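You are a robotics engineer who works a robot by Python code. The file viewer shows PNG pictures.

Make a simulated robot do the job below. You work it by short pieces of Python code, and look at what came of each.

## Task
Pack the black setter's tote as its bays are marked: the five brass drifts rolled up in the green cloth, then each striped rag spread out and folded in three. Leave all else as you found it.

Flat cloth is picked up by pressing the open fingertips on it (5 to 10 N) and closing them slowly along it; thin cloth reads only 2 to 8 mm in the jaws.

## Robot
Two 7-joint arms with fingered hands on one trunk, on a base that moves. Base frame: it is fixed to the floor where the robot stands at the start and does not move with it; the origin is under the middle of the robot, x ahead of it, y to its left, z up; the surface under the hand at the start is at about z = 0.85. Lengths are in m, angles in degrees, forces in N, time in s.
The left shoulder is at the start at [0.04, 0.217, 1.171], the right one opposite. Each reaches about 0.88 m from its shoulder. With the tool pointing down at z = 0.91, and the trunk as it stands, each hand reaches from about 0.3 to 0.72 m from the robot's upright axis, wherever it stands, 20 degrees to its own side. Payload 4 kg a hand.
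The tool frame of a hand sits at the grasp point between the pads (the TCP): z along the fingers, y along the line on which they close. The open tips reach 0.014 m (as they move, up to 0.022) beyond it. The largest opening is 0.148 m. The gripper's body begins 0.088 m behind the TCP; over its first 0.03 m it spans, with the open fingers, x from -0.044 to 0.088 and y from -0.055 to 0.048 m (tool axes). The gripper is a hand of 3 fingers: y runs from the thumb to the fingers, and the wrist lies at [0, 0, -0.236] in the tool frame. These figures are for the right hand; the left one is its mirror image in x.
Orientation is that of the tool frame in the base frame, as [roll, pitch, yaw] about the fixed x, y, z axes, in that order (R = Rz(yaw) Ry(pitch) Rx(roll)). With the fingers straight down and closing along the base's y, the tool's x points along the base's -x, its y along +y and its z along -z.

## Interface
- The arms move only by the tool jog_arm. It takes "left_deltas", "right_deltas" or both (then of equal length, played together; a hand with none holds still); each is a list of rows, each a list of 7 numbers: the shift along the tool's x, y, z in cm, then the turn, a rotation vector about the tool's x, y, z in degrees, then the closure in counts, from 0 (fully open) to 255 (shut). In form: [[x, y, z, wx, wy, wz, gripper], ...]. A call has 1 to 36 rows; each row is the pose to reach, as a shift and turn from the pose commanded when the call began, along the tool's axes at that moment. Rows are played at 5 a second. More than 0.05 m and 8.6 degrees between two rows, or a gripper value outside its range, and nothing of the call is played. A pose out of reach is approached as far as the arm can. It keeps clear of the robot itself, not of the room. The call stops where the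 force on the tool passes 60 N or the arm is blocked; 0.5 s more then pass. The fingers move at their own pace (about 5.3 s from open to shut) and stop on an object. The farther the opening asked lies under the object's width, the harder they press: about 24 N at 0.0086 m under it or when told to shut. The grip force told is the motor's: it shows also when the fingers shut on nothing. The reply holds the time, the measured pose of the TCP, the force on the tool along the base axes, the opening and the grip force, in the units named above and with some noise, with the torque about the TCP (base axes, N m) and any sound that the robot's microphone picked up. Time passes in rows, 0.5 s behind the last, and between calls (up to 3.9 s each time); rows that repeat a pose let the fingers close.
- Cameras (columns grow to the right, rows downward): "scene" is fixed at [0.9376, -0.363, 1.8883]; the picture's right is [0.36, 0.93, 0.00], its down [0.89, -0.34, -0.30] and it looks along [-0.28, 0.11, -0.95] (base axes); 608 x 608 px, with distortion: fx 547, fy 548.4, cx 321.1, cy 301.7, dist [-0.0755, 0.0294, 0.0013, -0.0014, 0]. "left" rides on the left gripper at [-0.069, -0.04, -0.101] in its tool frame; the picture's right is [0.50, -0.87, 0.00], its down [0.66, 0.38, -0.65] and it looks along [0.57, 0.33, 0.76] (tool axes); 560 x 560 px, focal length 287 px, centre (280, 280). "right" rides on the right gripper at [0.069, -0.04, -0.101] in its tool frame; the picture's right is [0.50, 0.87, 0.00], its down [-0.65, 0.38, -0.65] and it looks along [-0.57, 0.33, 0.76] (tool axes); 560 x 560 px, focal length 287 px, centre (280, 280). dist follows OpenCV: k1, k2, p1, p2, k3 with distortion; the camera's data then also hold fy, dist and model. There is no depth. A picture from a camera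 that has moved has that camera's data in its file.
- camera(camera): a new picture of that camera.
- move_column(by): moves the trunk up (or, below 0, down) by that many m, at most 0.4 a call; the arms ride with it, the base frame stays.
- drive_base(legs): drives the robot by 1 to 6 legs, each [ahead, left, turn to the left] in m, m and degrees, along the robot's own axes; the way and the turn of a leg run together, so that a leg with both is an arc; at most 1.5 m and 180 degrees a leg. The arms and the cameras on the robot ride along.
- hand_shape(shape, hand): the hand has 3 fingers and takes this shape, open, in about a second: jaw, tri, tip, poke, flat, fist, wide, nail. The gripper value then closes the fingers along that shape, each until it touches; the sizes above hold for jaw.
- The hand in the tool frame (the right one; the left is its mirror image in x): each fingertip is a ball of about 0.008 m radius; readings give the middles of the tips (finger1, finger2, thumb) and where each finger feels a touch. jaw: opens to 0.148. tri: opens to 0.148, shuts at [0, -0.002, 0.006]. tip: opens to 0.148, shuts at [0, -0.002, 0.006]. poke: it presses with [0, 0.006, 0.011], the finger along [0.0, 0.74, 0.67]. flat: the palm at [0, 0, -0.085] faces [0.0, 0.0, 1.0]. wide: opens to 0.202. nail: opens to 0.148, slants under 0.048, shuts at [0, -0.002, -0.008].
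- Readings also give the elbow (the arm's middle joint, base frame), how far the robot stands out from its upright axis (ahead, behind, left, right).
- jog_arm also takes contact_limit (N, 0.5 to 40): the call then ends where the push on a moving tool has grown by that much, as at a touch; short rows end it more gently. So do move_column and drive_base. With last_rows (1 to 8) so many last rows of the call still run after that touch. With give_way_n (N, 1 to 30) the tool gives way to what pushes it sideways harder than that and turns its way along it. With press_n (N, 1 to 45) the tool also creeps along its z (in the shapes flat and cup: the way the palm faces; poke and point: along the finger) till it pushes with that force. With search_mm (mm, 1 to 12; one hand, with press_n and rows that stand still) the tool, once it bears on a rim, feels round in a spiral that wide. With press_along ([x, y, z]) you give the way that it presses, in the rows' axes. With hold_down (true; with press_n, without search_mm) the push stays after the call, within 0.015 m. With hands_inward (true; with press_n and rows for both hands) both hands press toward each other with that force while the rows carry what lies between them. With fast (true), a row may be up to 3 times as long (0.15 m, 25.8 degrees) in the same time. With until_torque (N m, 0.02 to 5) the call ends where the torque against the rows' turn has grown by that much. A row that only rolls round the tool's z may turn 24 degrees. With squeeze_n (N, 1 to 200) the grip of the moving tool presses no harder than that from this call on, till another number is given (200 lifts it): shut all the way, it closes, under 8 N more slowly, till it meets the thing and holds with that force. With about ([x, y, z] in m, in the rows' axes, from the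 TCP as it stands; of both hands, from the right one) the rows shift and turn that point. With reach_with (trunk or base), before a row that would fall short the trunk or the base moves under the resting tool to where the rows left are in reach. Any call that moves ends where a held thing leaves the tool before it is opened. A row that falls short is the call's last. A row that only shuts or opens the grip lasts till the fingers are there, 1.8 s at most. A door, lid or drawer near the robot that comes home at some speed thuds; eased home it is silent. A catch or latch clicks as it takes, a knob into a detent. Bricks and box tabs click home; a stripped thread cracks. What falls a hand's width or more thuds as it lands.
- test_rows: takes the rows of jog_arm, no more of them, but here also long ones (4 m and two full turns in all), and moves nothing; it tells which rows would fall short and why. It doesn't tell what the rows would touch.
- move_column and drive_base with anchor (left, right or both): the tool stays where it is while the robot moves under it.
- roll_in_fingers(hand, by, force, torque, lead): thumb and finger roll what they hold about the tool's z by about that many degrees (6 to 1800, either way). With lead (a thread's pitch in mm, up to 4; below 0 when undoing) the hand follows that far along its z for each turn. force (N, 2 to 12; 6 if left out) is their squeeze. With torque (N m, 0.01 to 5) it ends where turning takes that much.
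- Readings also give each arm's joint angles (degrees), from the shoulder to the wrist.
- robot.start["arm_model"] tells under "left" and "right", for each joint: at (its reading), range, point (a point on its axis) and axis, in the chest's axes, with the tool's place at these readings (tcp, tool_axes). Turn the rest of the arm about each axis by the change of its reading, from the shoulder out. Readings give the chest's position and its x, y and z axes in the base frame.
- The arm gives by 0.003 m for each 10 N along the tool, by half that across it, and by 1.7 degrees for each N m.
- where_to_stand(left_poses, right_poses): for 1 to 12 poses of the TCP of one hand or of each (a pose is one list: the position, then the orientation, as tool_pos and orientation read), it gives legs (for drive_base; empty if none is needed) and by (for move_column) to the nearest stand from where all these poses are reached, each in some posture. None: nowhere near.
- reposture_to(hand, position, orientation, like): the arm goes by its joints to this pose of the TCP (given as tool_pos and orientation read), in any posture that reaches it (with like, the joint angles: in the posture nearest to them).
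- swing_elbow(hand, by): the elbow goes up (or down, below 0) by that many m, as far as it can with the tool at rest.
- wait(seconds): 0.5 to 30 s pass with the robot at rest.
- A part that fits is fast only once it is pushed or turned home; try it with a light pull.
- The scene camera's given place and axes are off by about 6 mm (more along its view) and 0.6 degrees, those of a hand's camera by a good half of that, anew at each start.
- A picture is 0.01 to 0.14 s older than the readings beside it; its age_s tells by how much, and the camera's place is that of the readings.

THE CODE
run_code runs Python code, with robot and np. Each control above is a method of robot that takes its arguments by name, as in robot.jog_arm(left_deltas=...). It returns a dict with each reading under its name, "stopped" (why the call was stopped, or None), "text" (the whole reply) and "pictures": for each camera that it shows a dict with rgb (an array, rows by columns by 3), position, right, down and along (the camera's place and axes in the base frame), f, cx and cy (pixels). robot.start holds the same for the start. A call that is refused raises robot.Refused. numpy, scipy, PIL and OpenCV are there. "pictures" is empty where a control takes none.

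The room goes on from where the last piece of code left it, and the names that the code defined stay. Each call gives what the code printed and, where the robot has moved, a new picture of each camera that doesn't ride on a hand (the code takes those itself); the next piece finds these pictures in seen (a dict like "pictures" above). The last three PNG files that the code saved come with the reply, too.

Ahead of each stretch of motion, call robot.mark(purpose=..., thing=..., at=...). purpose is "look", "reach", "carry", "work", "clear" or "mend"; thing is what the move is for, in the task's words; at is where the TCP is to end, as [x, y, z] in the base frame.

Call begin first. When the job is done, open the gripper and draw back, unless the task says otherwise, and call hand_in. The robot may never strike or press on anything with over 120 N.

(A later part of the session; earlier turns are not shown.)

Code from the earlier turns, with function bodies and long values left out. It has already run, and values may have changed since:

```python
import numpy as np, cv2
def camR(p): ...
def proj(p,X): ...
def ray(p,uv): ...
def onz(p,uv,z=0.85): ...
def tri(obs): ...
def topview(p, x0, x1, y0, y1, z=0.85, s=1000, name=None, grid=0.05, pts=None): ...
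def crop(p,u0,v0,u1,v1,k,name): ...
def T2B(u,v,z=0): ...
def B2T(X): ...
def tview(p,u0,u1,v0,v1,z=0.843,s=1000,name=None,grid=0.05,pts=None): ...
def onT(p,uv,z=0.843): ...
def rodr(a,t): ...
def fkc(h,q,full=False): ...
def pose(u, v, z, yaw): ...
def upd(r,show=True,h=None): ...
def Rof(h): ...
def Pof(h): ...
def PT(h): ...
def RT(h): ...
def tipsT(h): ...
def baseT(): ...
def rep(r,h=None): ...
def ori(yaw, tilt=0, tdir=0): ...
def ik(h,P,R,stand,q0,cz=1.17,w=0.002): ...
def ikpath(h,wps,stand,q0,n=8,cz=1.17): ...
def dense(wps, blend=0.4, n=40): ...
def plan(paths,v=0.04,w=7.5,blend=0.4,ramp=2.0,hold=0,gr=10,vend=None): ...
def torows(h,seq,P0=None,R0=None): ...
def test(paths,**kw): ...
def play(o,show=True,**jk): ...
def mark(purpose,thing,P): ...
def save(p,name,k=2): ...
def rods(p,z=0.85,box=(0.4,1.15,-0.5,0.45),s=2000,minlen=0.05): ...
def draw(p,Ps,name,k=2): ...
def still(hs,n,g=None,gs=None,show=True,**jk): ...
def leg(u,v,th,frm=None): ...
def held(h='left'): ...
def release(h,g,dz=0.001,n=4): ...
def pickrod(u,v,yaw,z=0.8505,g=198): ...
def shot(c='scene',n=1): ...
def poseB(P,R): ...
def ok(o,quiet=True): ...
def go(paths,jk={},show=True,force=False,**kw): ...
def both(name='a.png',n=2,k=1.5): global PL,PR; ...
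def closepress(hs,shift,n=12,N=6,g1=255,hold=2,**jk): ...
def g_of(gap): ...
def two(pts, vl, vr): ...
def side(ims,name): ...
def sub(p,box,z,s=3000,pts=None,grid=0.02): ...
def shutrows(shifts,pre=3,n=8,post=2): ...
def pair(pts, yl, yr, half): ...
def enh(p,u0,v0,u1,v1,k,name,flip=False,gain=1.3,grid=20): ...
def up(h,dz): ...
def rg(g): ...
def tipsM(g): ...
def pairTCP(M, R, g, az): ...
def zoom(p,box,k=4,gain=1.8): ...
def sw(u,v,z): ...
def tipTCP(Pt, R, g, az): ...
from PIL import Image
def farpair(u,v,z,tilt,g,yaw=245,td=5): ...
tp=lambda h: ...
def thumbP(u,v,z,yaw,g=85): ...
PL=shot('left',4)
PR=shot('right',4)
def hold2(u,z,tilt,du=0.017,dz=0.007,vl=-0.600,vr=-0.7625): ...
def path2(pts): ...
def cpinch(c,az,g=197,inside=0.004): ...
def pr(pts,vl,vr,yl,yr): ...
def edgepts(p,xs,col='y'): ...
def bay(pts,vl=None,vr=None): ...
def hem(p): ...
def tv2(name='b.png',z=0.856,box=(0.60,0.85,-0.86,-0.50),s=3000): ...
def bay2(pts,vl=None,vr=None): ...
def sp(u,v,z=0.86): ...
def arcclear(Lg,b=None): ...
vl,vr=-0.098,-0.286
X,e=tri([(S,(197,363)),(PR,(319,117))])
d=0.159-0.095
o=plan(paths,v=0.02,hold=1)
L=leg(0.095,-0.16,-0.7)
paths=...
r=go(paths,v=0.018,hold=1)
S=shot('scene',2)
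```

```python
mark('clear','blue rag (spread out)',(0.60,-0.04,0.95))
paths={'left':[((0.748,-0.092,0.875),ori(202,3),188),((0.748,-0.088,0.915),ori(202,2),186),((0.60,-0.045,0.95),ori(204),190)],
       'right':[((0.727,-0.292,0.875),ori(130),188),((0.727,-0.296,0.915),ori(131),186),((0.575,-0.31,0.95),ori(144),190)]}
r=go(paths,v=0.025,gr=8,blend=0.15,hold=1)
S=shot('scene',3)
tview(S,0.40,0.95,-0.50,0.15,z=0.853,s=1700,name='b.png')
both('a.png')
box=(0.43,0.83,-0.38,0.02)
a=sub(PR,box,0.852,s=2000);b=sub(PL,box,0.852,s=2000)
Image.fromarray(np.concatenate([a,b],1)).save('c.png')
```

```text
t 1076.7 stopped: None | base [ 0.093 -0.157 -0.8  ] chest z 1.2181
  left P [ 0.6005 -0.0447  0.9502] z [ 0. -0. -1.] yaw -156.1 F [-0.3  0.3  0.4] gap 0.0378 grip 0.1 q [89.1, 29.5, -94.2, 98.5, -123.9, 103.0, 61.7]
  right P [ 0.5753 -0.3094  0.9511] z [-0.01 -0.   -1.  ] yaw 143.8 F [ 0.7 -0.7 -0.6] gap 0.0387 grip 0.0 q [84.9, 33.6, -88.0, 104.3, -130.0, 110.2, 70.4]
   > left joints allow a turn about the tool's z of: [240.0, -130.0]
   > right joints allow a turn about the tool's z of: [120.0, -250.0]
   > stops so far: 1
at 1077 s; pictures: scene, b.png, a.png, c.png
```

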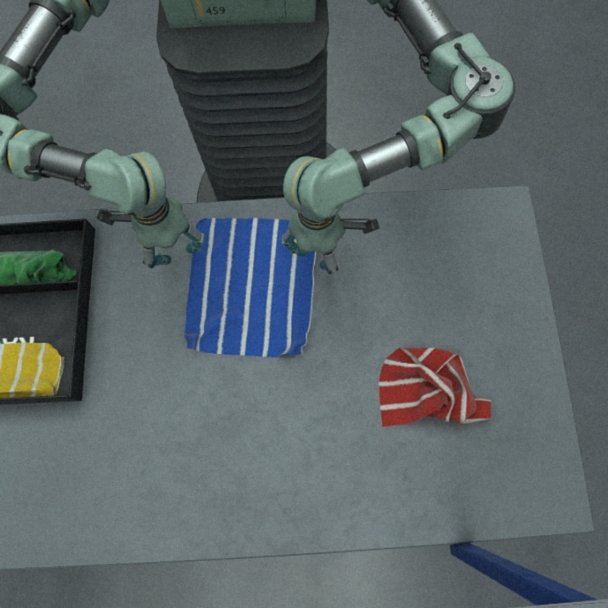

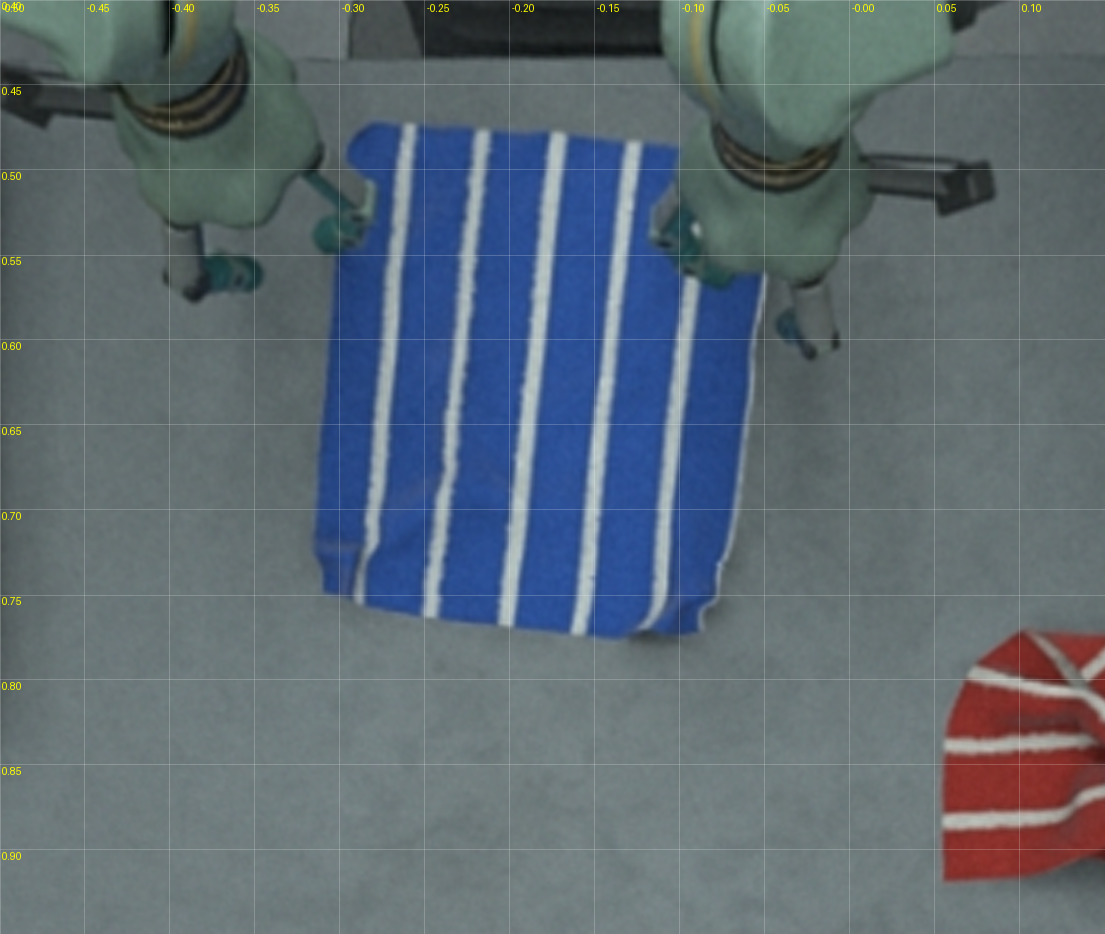

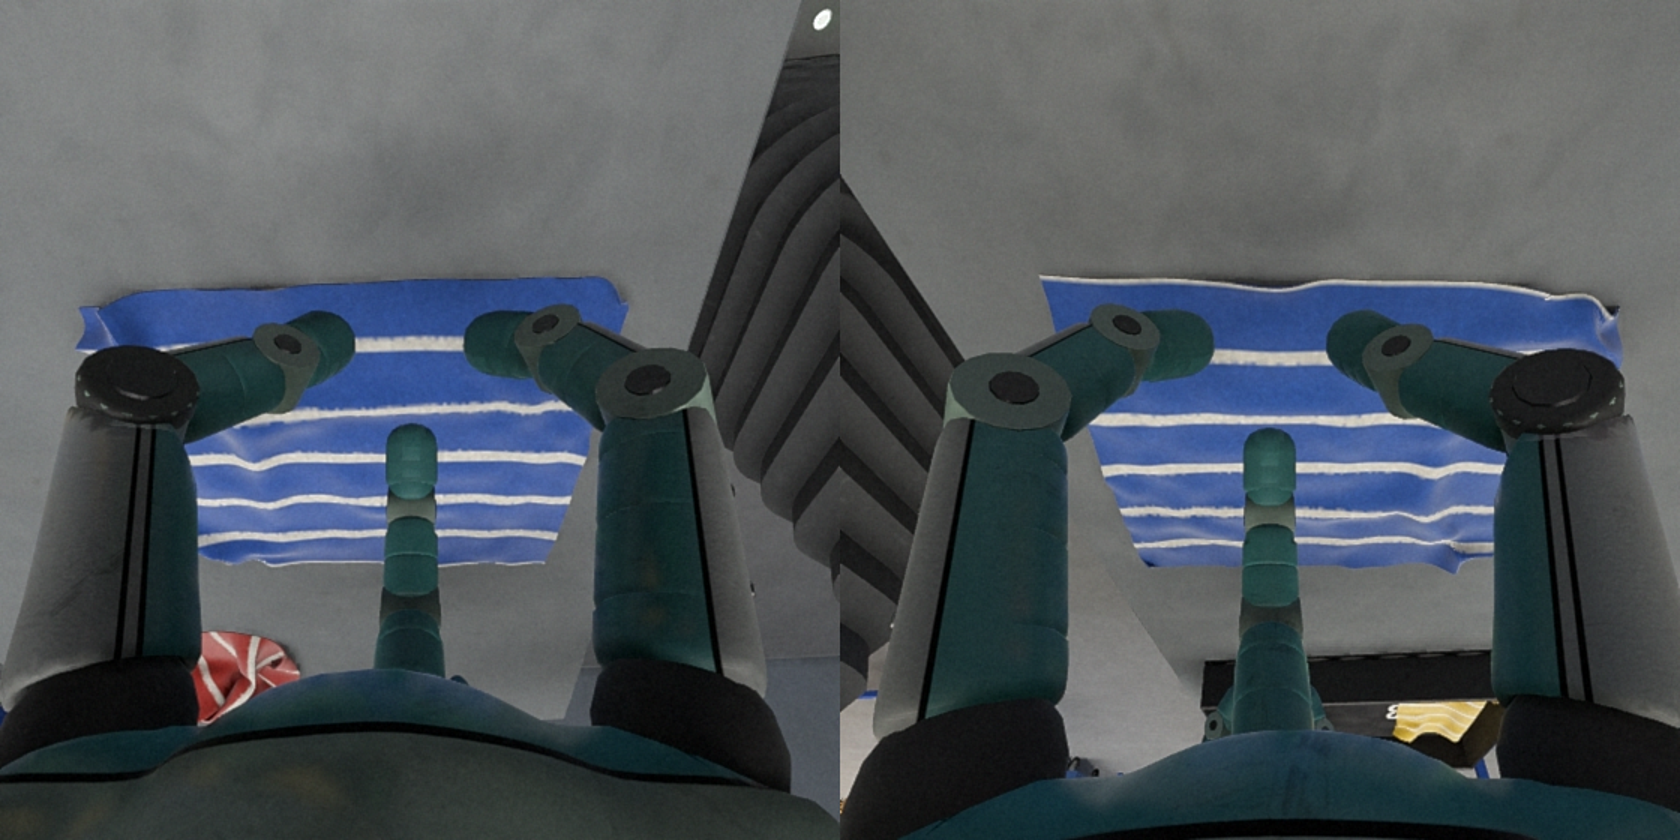

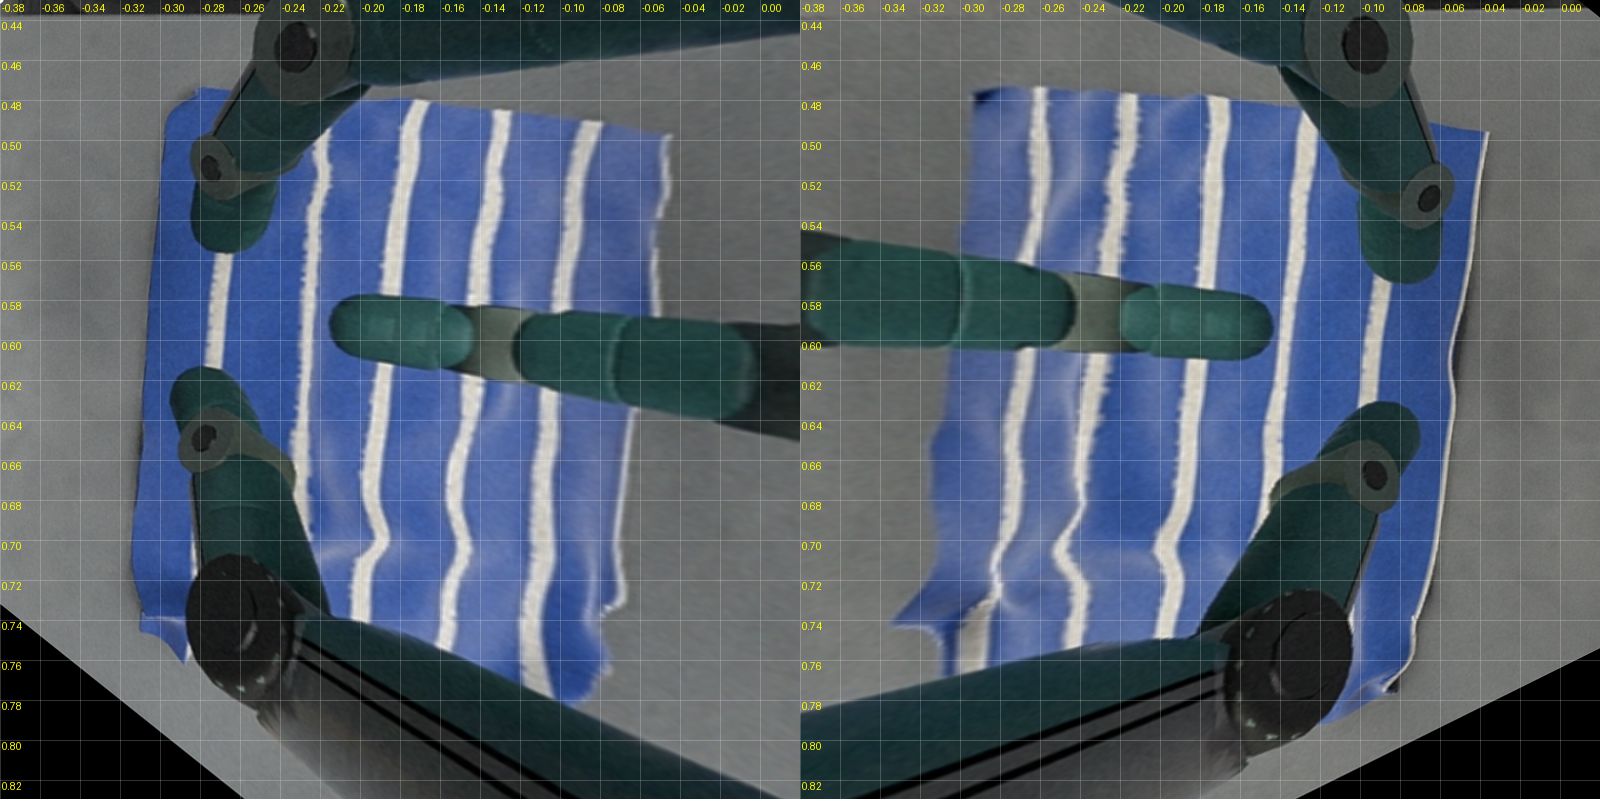

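```python
Pl=np.array([0.581,-0.071,0.870]);Pr=np.array([0.560,-0.2835,0.870])
mark('reach','blue rag (third line)',Pl)
r=go({'left':[(Pl+[0,0.002,0.03],ori(205),190),(Pl,ori(205),190)],'right':[(Pr+[0,-0.002,0.03],ori(145),190),(Pr,ori(145),190)]},v=0.02)
mark('work','blue rag (pinch the third line)',Pl)
dv=np.array([np.sin(np.radians(5)),np.cos(np.radians(5)),0])
r=play(shutrows({'left':0.005*dv,'right':-0.005*dv},pre=3,n=8),press_n=7)
both('a.png')
```

```text
t 1078.5 stopped: None | base [ 0.093 -0.157 -0.8  ] chest z 1.2181
  left P [ 0.5805 -0.0716  0.8702] z [-0. -0. -1.] yaw -154.8 F [-0.3  0.   0.6] gap 0.0378 grip 0.1 q [80.1, 25.9, -96.0, 98.3, -130.2, 97.4, 70.0]
  right P [ 0.5605 -0.2833  0.8703] z [ 0.  0. -1.] yaw 144.8 F [ 0.4 -0.4 -0.2] gap 0.0387 grip 0.0 q [75.5, 30.5, -90.1, 104.0, -136.4, 103.3, 76.0]
   > left joints allow a turn about the tool's z of: [250.0, -120.0]
   > right joints allow a turn about the tool's z of: [120.0, -260.0]
   > stops so far: 1
t 1083.0 stopped: None | base [ 0.093 -0.157 -0.8  ] chest z 1.2181
  left P [ 0.5812 -0.07    0.8657] z [-0.   -0.01 -1.  ] yaw -155.0 F [-1.2 -5.   7. ] gap 0.004 grip 23.9 q [79.5, 26.2, -95.9, 97.9, -130.3, 96.6, 69.6]
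  right P [ 0.5605 -0.2851  0.8646] z [ 0.01  0.01 -1.  ] yaw 145.1 F [0.9 5.1 6.4] gap 0.0052 grip 24.0 q [74.9, 30.7, -90.3, 103.8, -137.0, 102.4, 76.0]
   > left_mean force: [-2.49, -4.5, 6.67]
   > right_mean force: [2.54, 4.52, 6.95]
   > left joints allow a turn about the tool's z of: [250.0, -120.0]
   > right joints allow a turn about the tool's z of: [120.0, -260.0]
   > stops so far: 1
at 1083 s; pictures: scene, a.png
```

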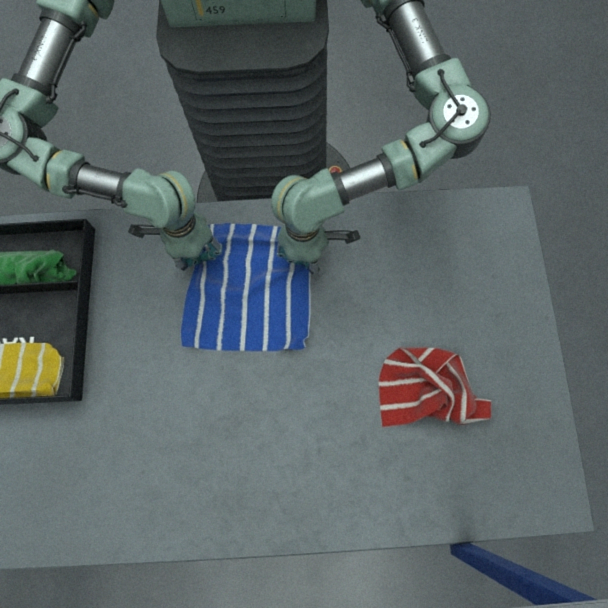

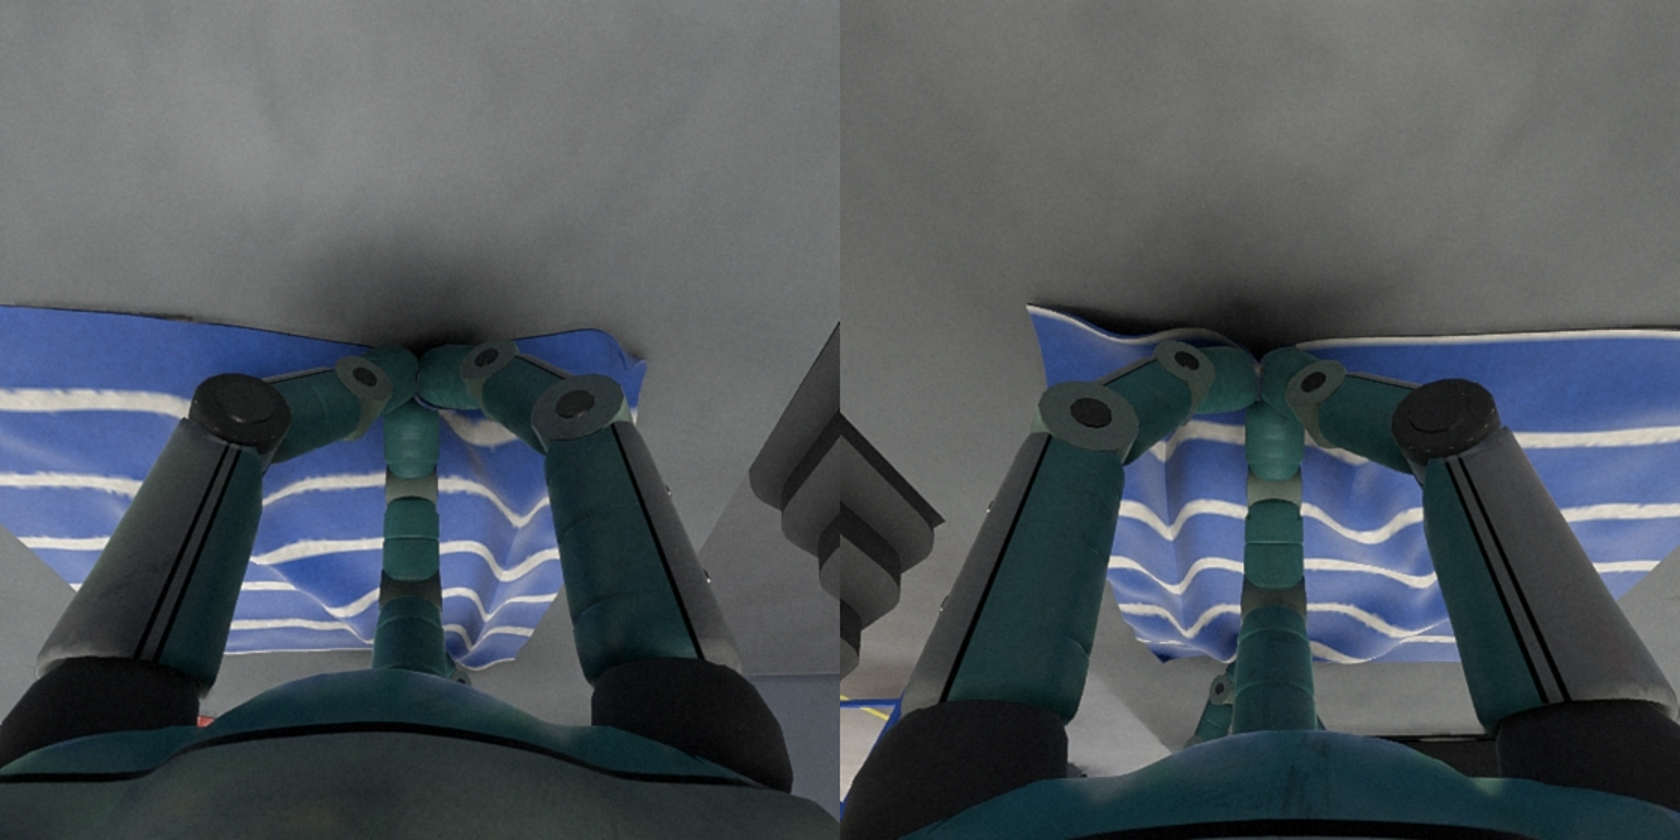

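```python
mark('carry','blue rag',(0.70,-0.573,1.12))
r=go({'left':[((0.578,-0.071,0.90),ori(206),255),((0.565,-0.066,1.04),ori(209),255),((0.60,-0.056,1.125),ori(209.2),255)],
      'right':[((0.560,-0.283,0.90),ori(146),255),((0.562,-0.279,1.04),ori(149),255),((0.603,-0.269,1.125),ori(149.2),255)]},v=0.022,hold=1)
print(r['left_grip_force'],r['right_grip_force'])
S=shot('scene',2)
Image.fromarray(S['rgb'][130:400,80:420]).resize((1360,1080),Image.BICUBIC).save('b.png')
both('a.png')
L=leg(0.183,-0.675,0);print(L,arcclear(L))
```

```text
t 1086.5 stopped: None | base [ 0.093 -0.157 -0.8  ] chest z 1.2181
  left P [ 0.5999 -0.0543  1.1217] z [-0. -0. -1.] yaw -150.6 F [-0.6 -2.3 -0.1] gap 0.0036 grip 24.2 q [107.7, 26.7, -90.8, 92.7, -114.0, 118.6, 56.9]
  right P [ 0.6038 -0.2701  1.1208] z [-0.01 -0.   -1.  ] yaw 148.8 F [-0.   2.1 -0.5] gap 0.0051 grip 24.2 q [105.3, 24.7, -87.5, 90.0, -118.5, 122.7, 54.6]
   > left joints allow a turn about the tool's z of: [230.0, -140.0]
   > right joints allow a turn about the tool's z of: [140.0, -230.0]
   > stops so far: 1
24.2 24.2
[0.09320387610125366, -0.5171512206829836, 0.8000000000000007] [0.128 0.12  0.111 0.103 0.094 0.086 0.077 0.068 0.059 0.05  0.041]
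at 1088 s; pictures: scene, b.png, a.png
```

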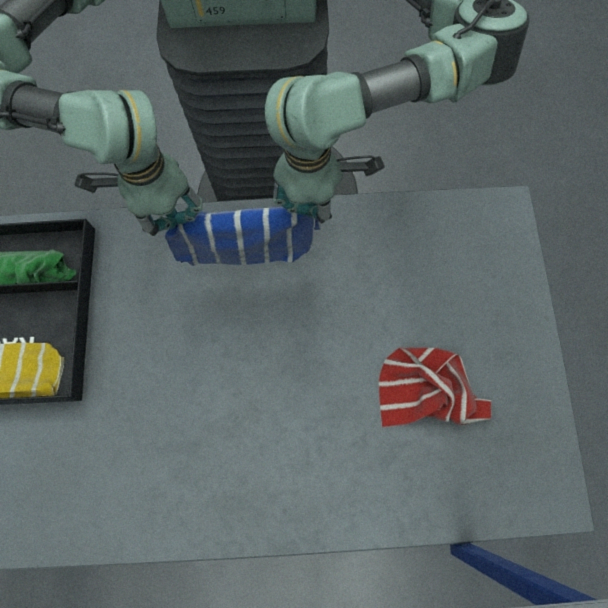

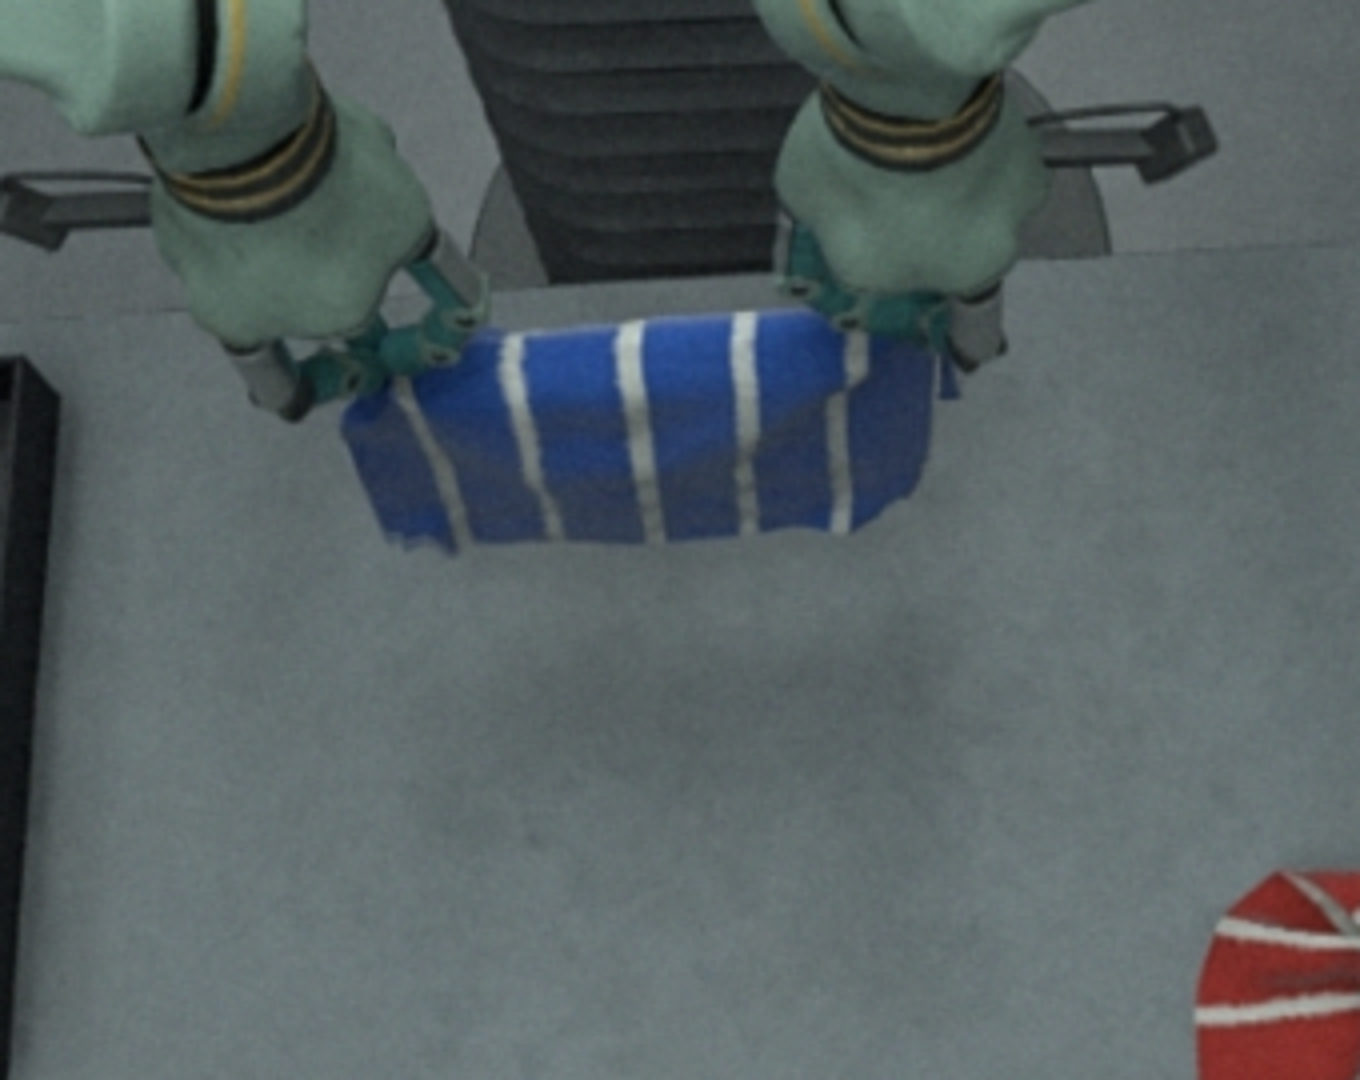

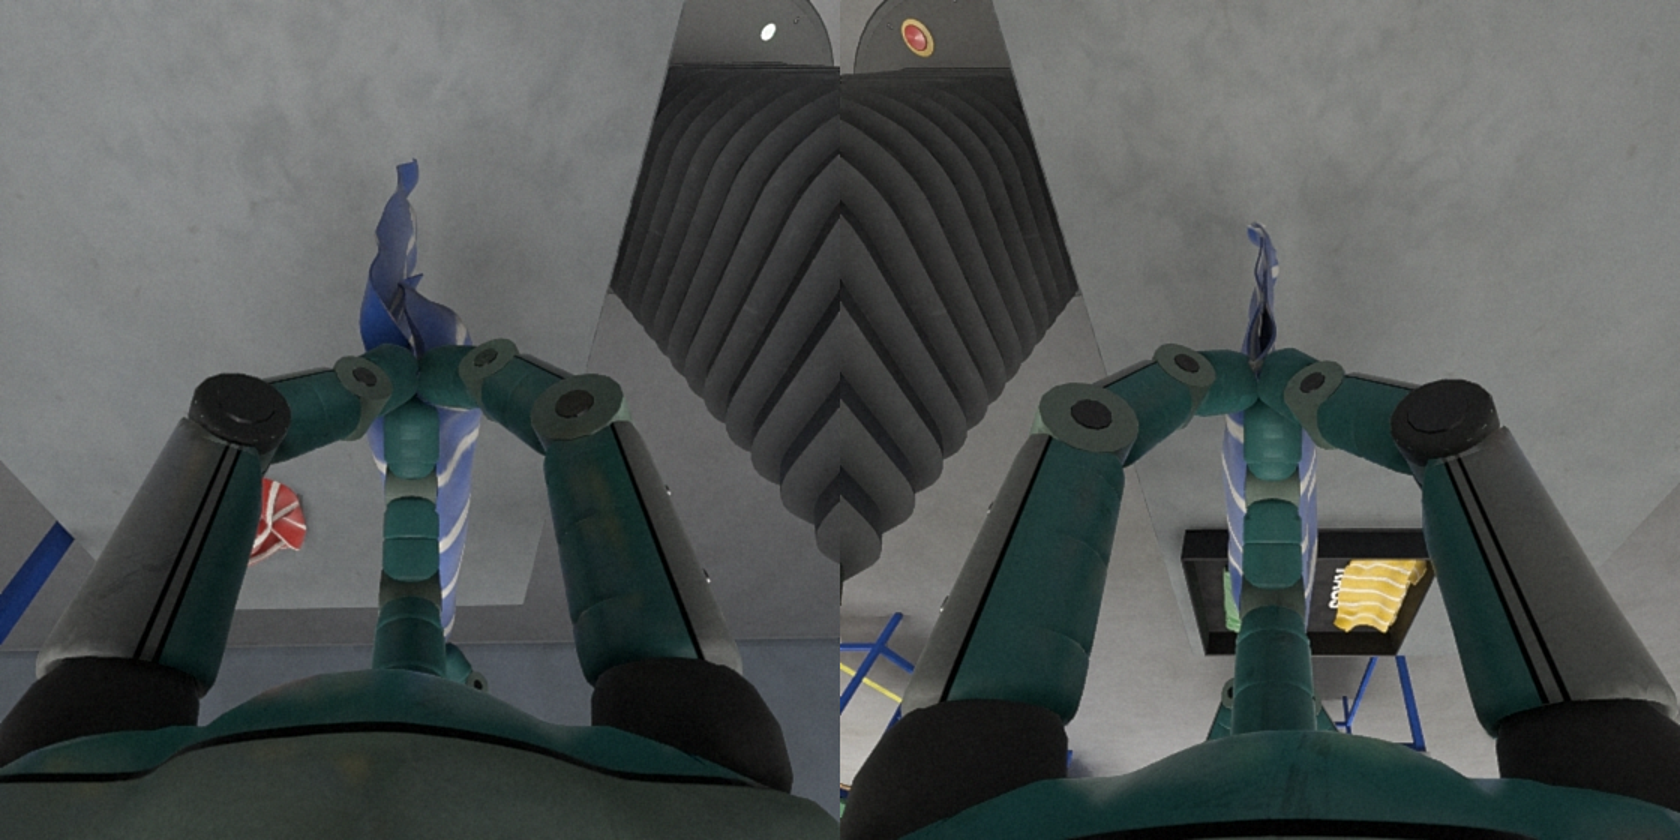

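```python
r=robot.drive_base(legs=[L]);upd(r)
both('a.png')
S=shot('scene',2)
Image.fromarray(S['rgb'][180:450,0:200]).resize((800,1080),Image.BICUBIC).save('c.png')
tv2('b.png',z=0.86,box=(0.55,0.87,-0.88,-0.48),s=2600)
```

```text
t 1091.3 stopped: None | base [ 0.18  -0.679 -0.   ] chest z 1.2182
  left P [ 0.6866 -0.5641  1.1217] z [-0. -0. -1.] yaw -149.6 F [-0.4 -2.4  0.1] gap 0.0036 grip 24.2 q [107.7, 26.7, -90.8, 92.8, -114.1, 118.6, 57.0]
  right P [ 0.6942 -0.7798  1.1215] z [-0.01 -0.01 -1.  ] yaw 149.8 F [ 0.   2.3 -0.3] gap 0.0051 grip 23.8 q [105.3, 24.7, -87.5, 90.1, -118.5, 122.7, 54.6]
   > stops so far: 1
at 1092 s; pictures: scene, a.png, c.png, b.png
```

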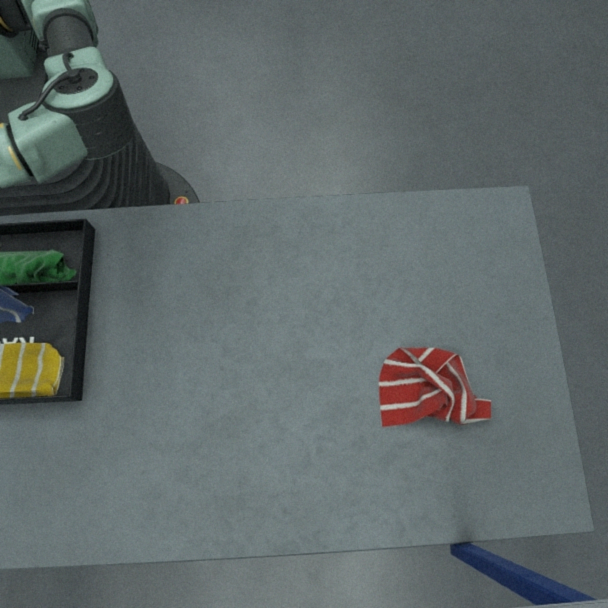

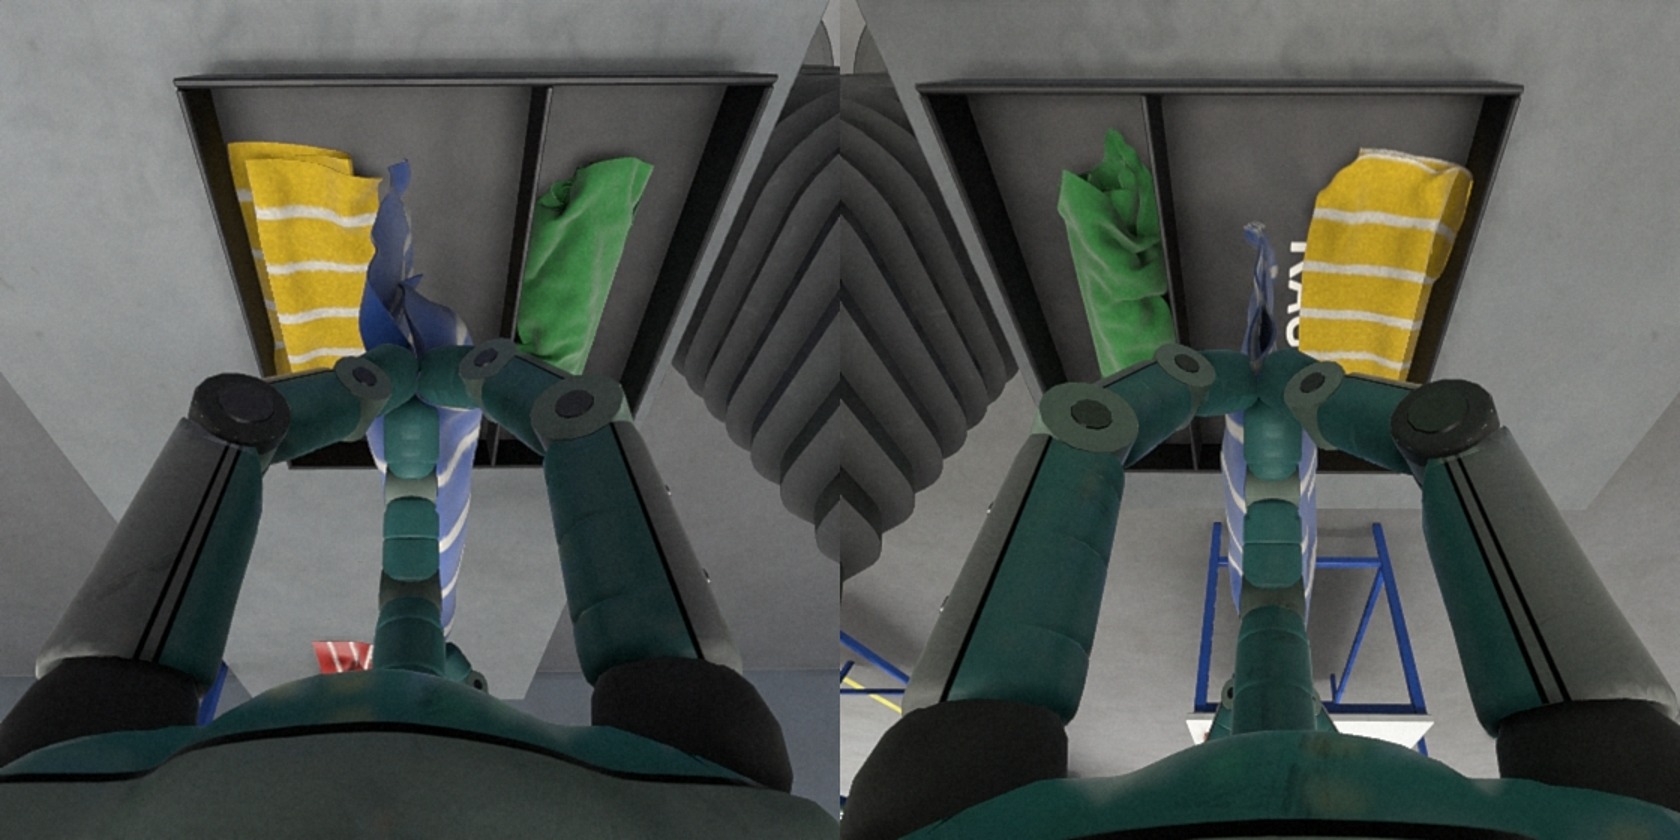

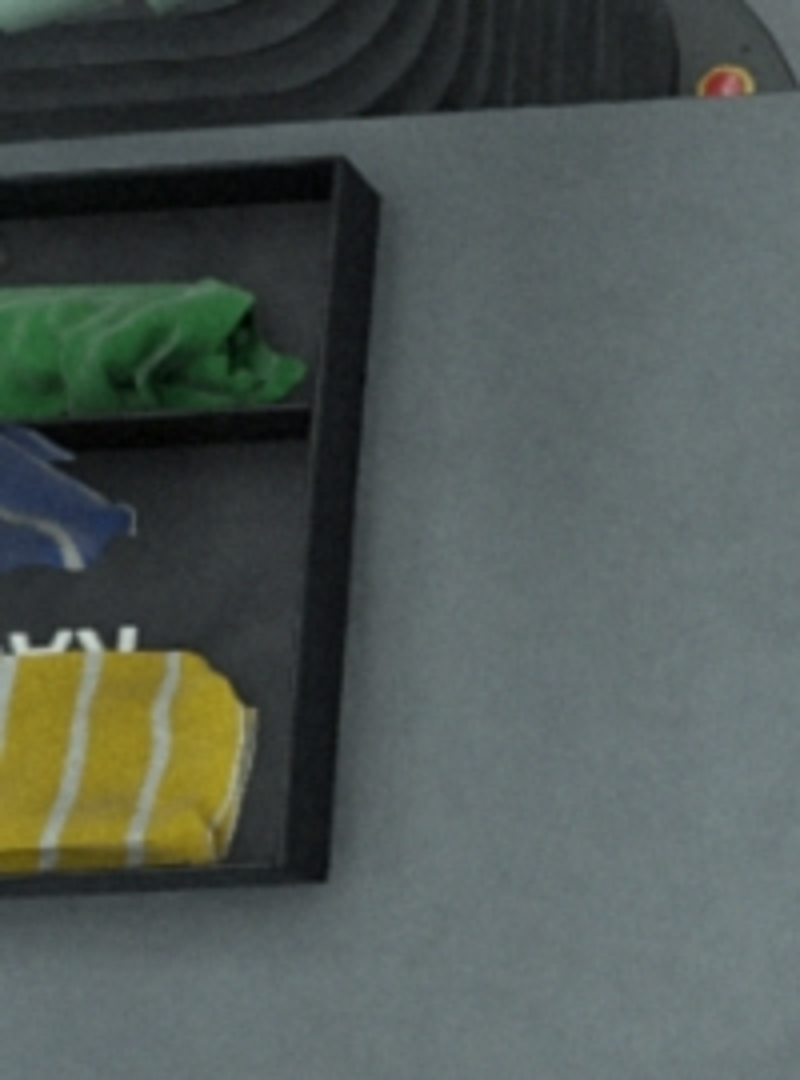

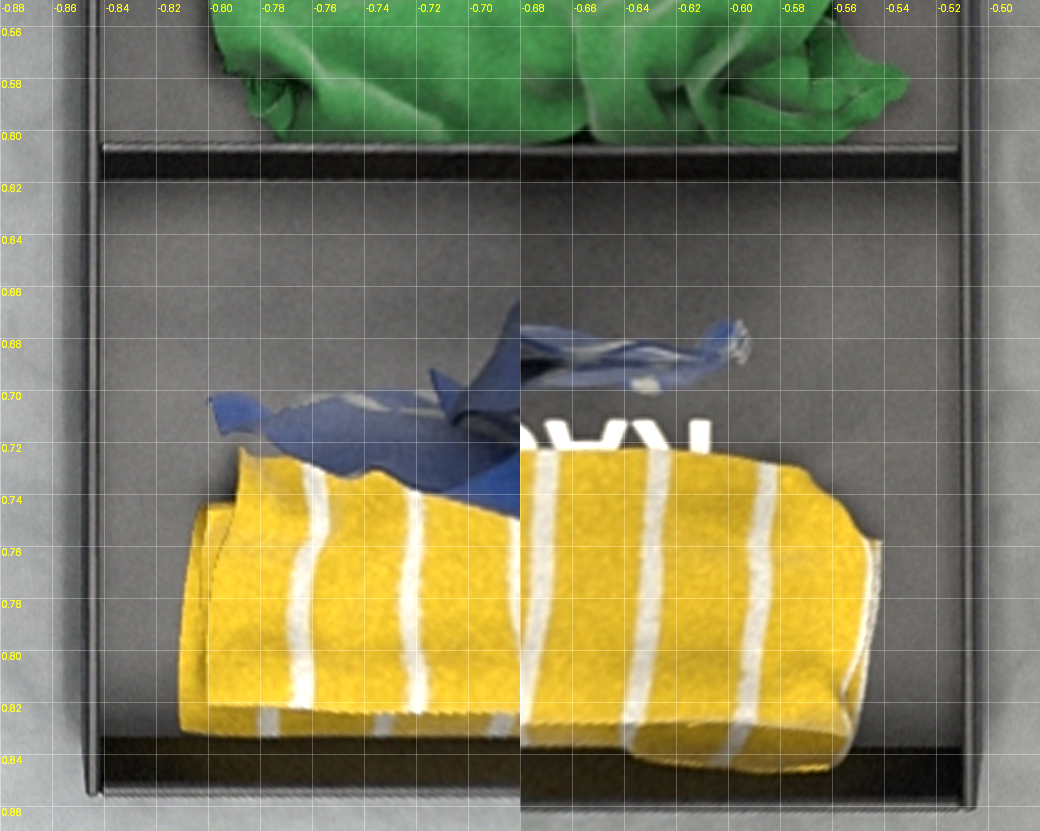

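```python
VL,VR=-0.573,-0.7865
mark('work','blue rag (fold in three in the RAGS bay)',(0.625,VL,1.0))
r=go(bay([(0.775,1.10,0),(0.778,1.068,0),(0.735,1.046,0),(0.675,1.028,0),(0.628,1.0,0)]),v=0.014,blend=0.3,hold=1)
both('a.png')
tv2('b.png',z=0.856,box=(0.55,0.87,-0.88,-0.48),s=2600)
```

```text
t 1097.0 stopped: None | base [ 0.18  -0.679 -0.   ] chest z 1.2181
  left P [ 0.6285 -0.5749  1.0001] z [-0. -0. -1.] yaw -150.1 F [ 0.4 -0.2  0.3] gap 0.0032 grip 23.4 q [93.9, 30.1, -91.4, 111.6, -121.5, 108.4, 76.4]
  right P [ 0.6282 -0.7885  0.9993] z [ 0.  0. -1.] yaw 149.8 F [ 0.4  0.4 -0.5] gap 0.0051 grip 24.3 q [90.8, 31.3, -87.4, 112.5, -125.4, 112.6, 74.7]
   > left joints allow a turn about the tool's z of: [250.0, -120.0]
   > right joints allow a turn about the tool's z of: [120.0, -250.0]
   > stops so far: 1
at 1097 s; pictures: scene, a.png, b.png
```

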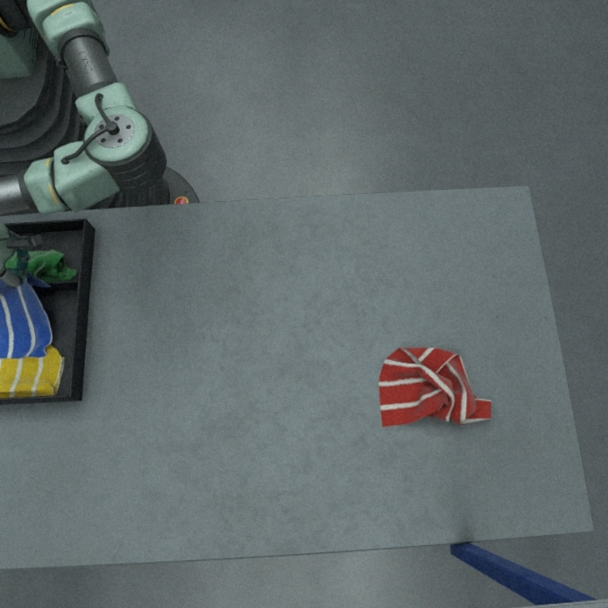

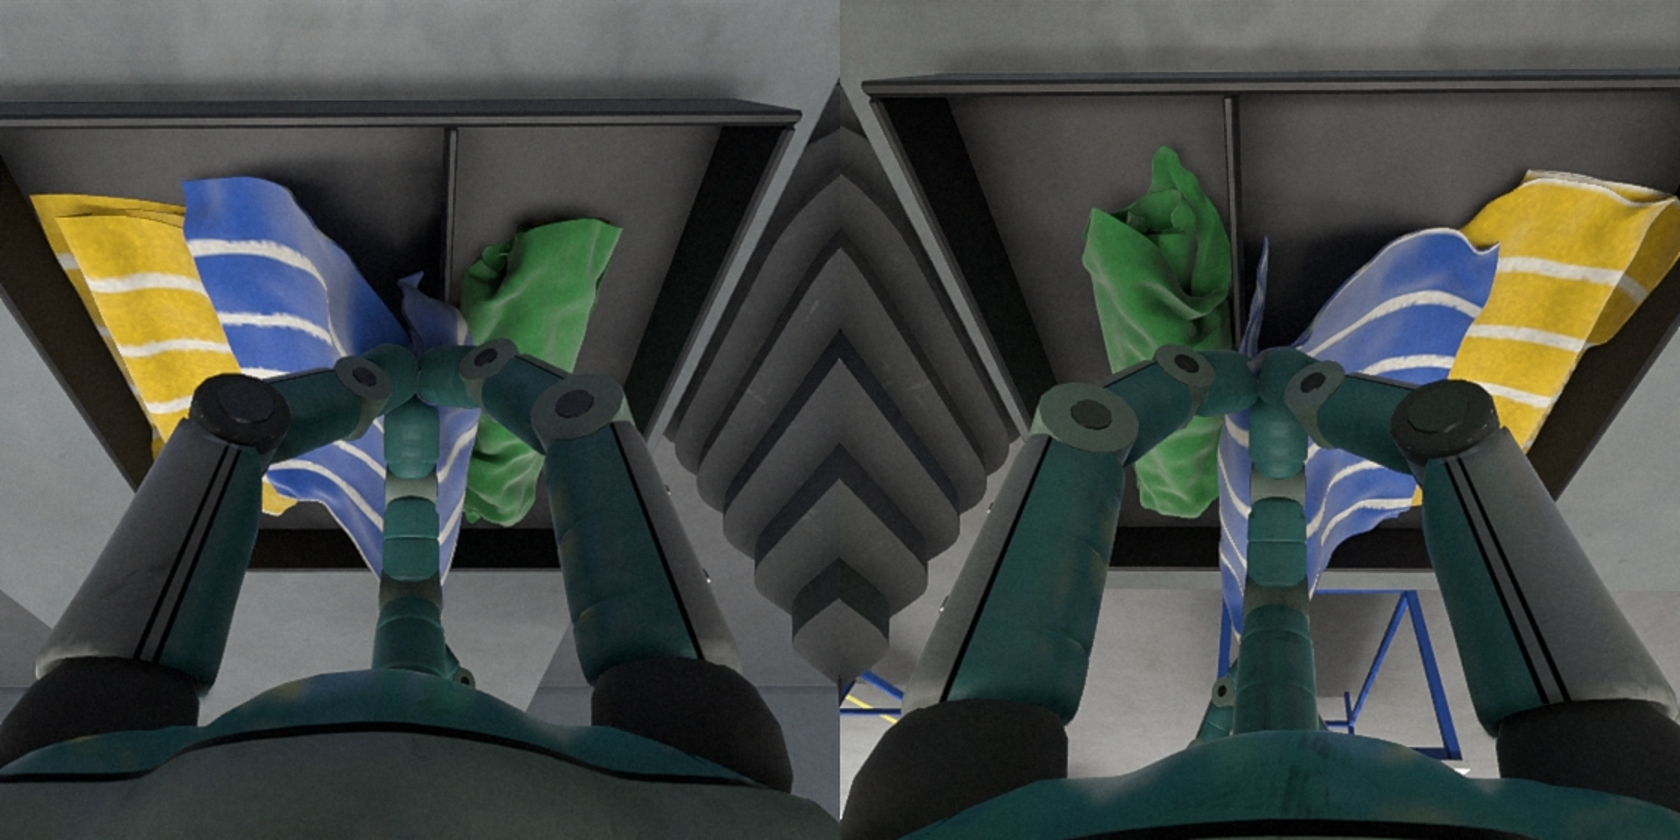

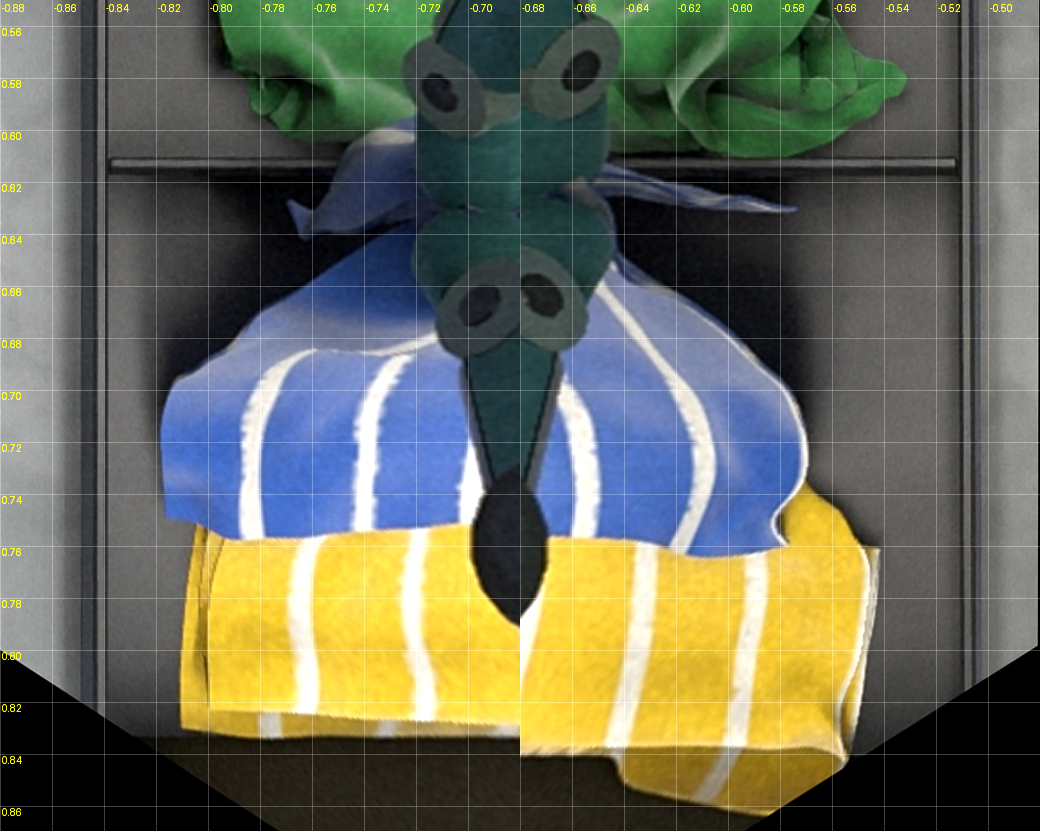

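```python
VL,VR=-0.568,-0.7815
mark('work','blue rag (fold in three in the RAGS bay)',(0.588,VL,0.955))
r=go(bay([(0.590,0.995,0),(0.580,0.980,0),(0.586,0.955,-3)]),v=0.012,blend=0.3,hold=1)
both('a.png')
tv2('b.png',z=0.856,box=(0.55,0.87,-0.88,-0.48),s=2600)
```

```text
t 1099.3 stopped: None | base [ 0.18  -0.679 -0.   ] chest z 1.2177
  left P [ 0.5859 -0.5679  0.9545] z [-0.05  0.   -1.  ] yaw -149.9 F [ 0.4 -0.4  0.9] gap 0.0032 grip 23.8 q [88.1, 32.2, -92.7, 118.9, -124.4, 106.4, 82.8]
  right P [ 0.586  -0.7813  0.9557] z [-0.05 -0.   -1.  ] yaw 150.1 F [0.2 0.1 0. ] gap 0.0051 grip 23.8 q [84.2, 30.9, -87.5, 118.3, -128.6, 112.5, 80.4]
   > left joints allow a turn about the tool's z of: [260.0, -120.0]
   > right joints allow a turn about the tool's z of: [120.0, -260.0]
   > stops so far: 1
at 1100 s; pictures: scene, a.png, b.png
```

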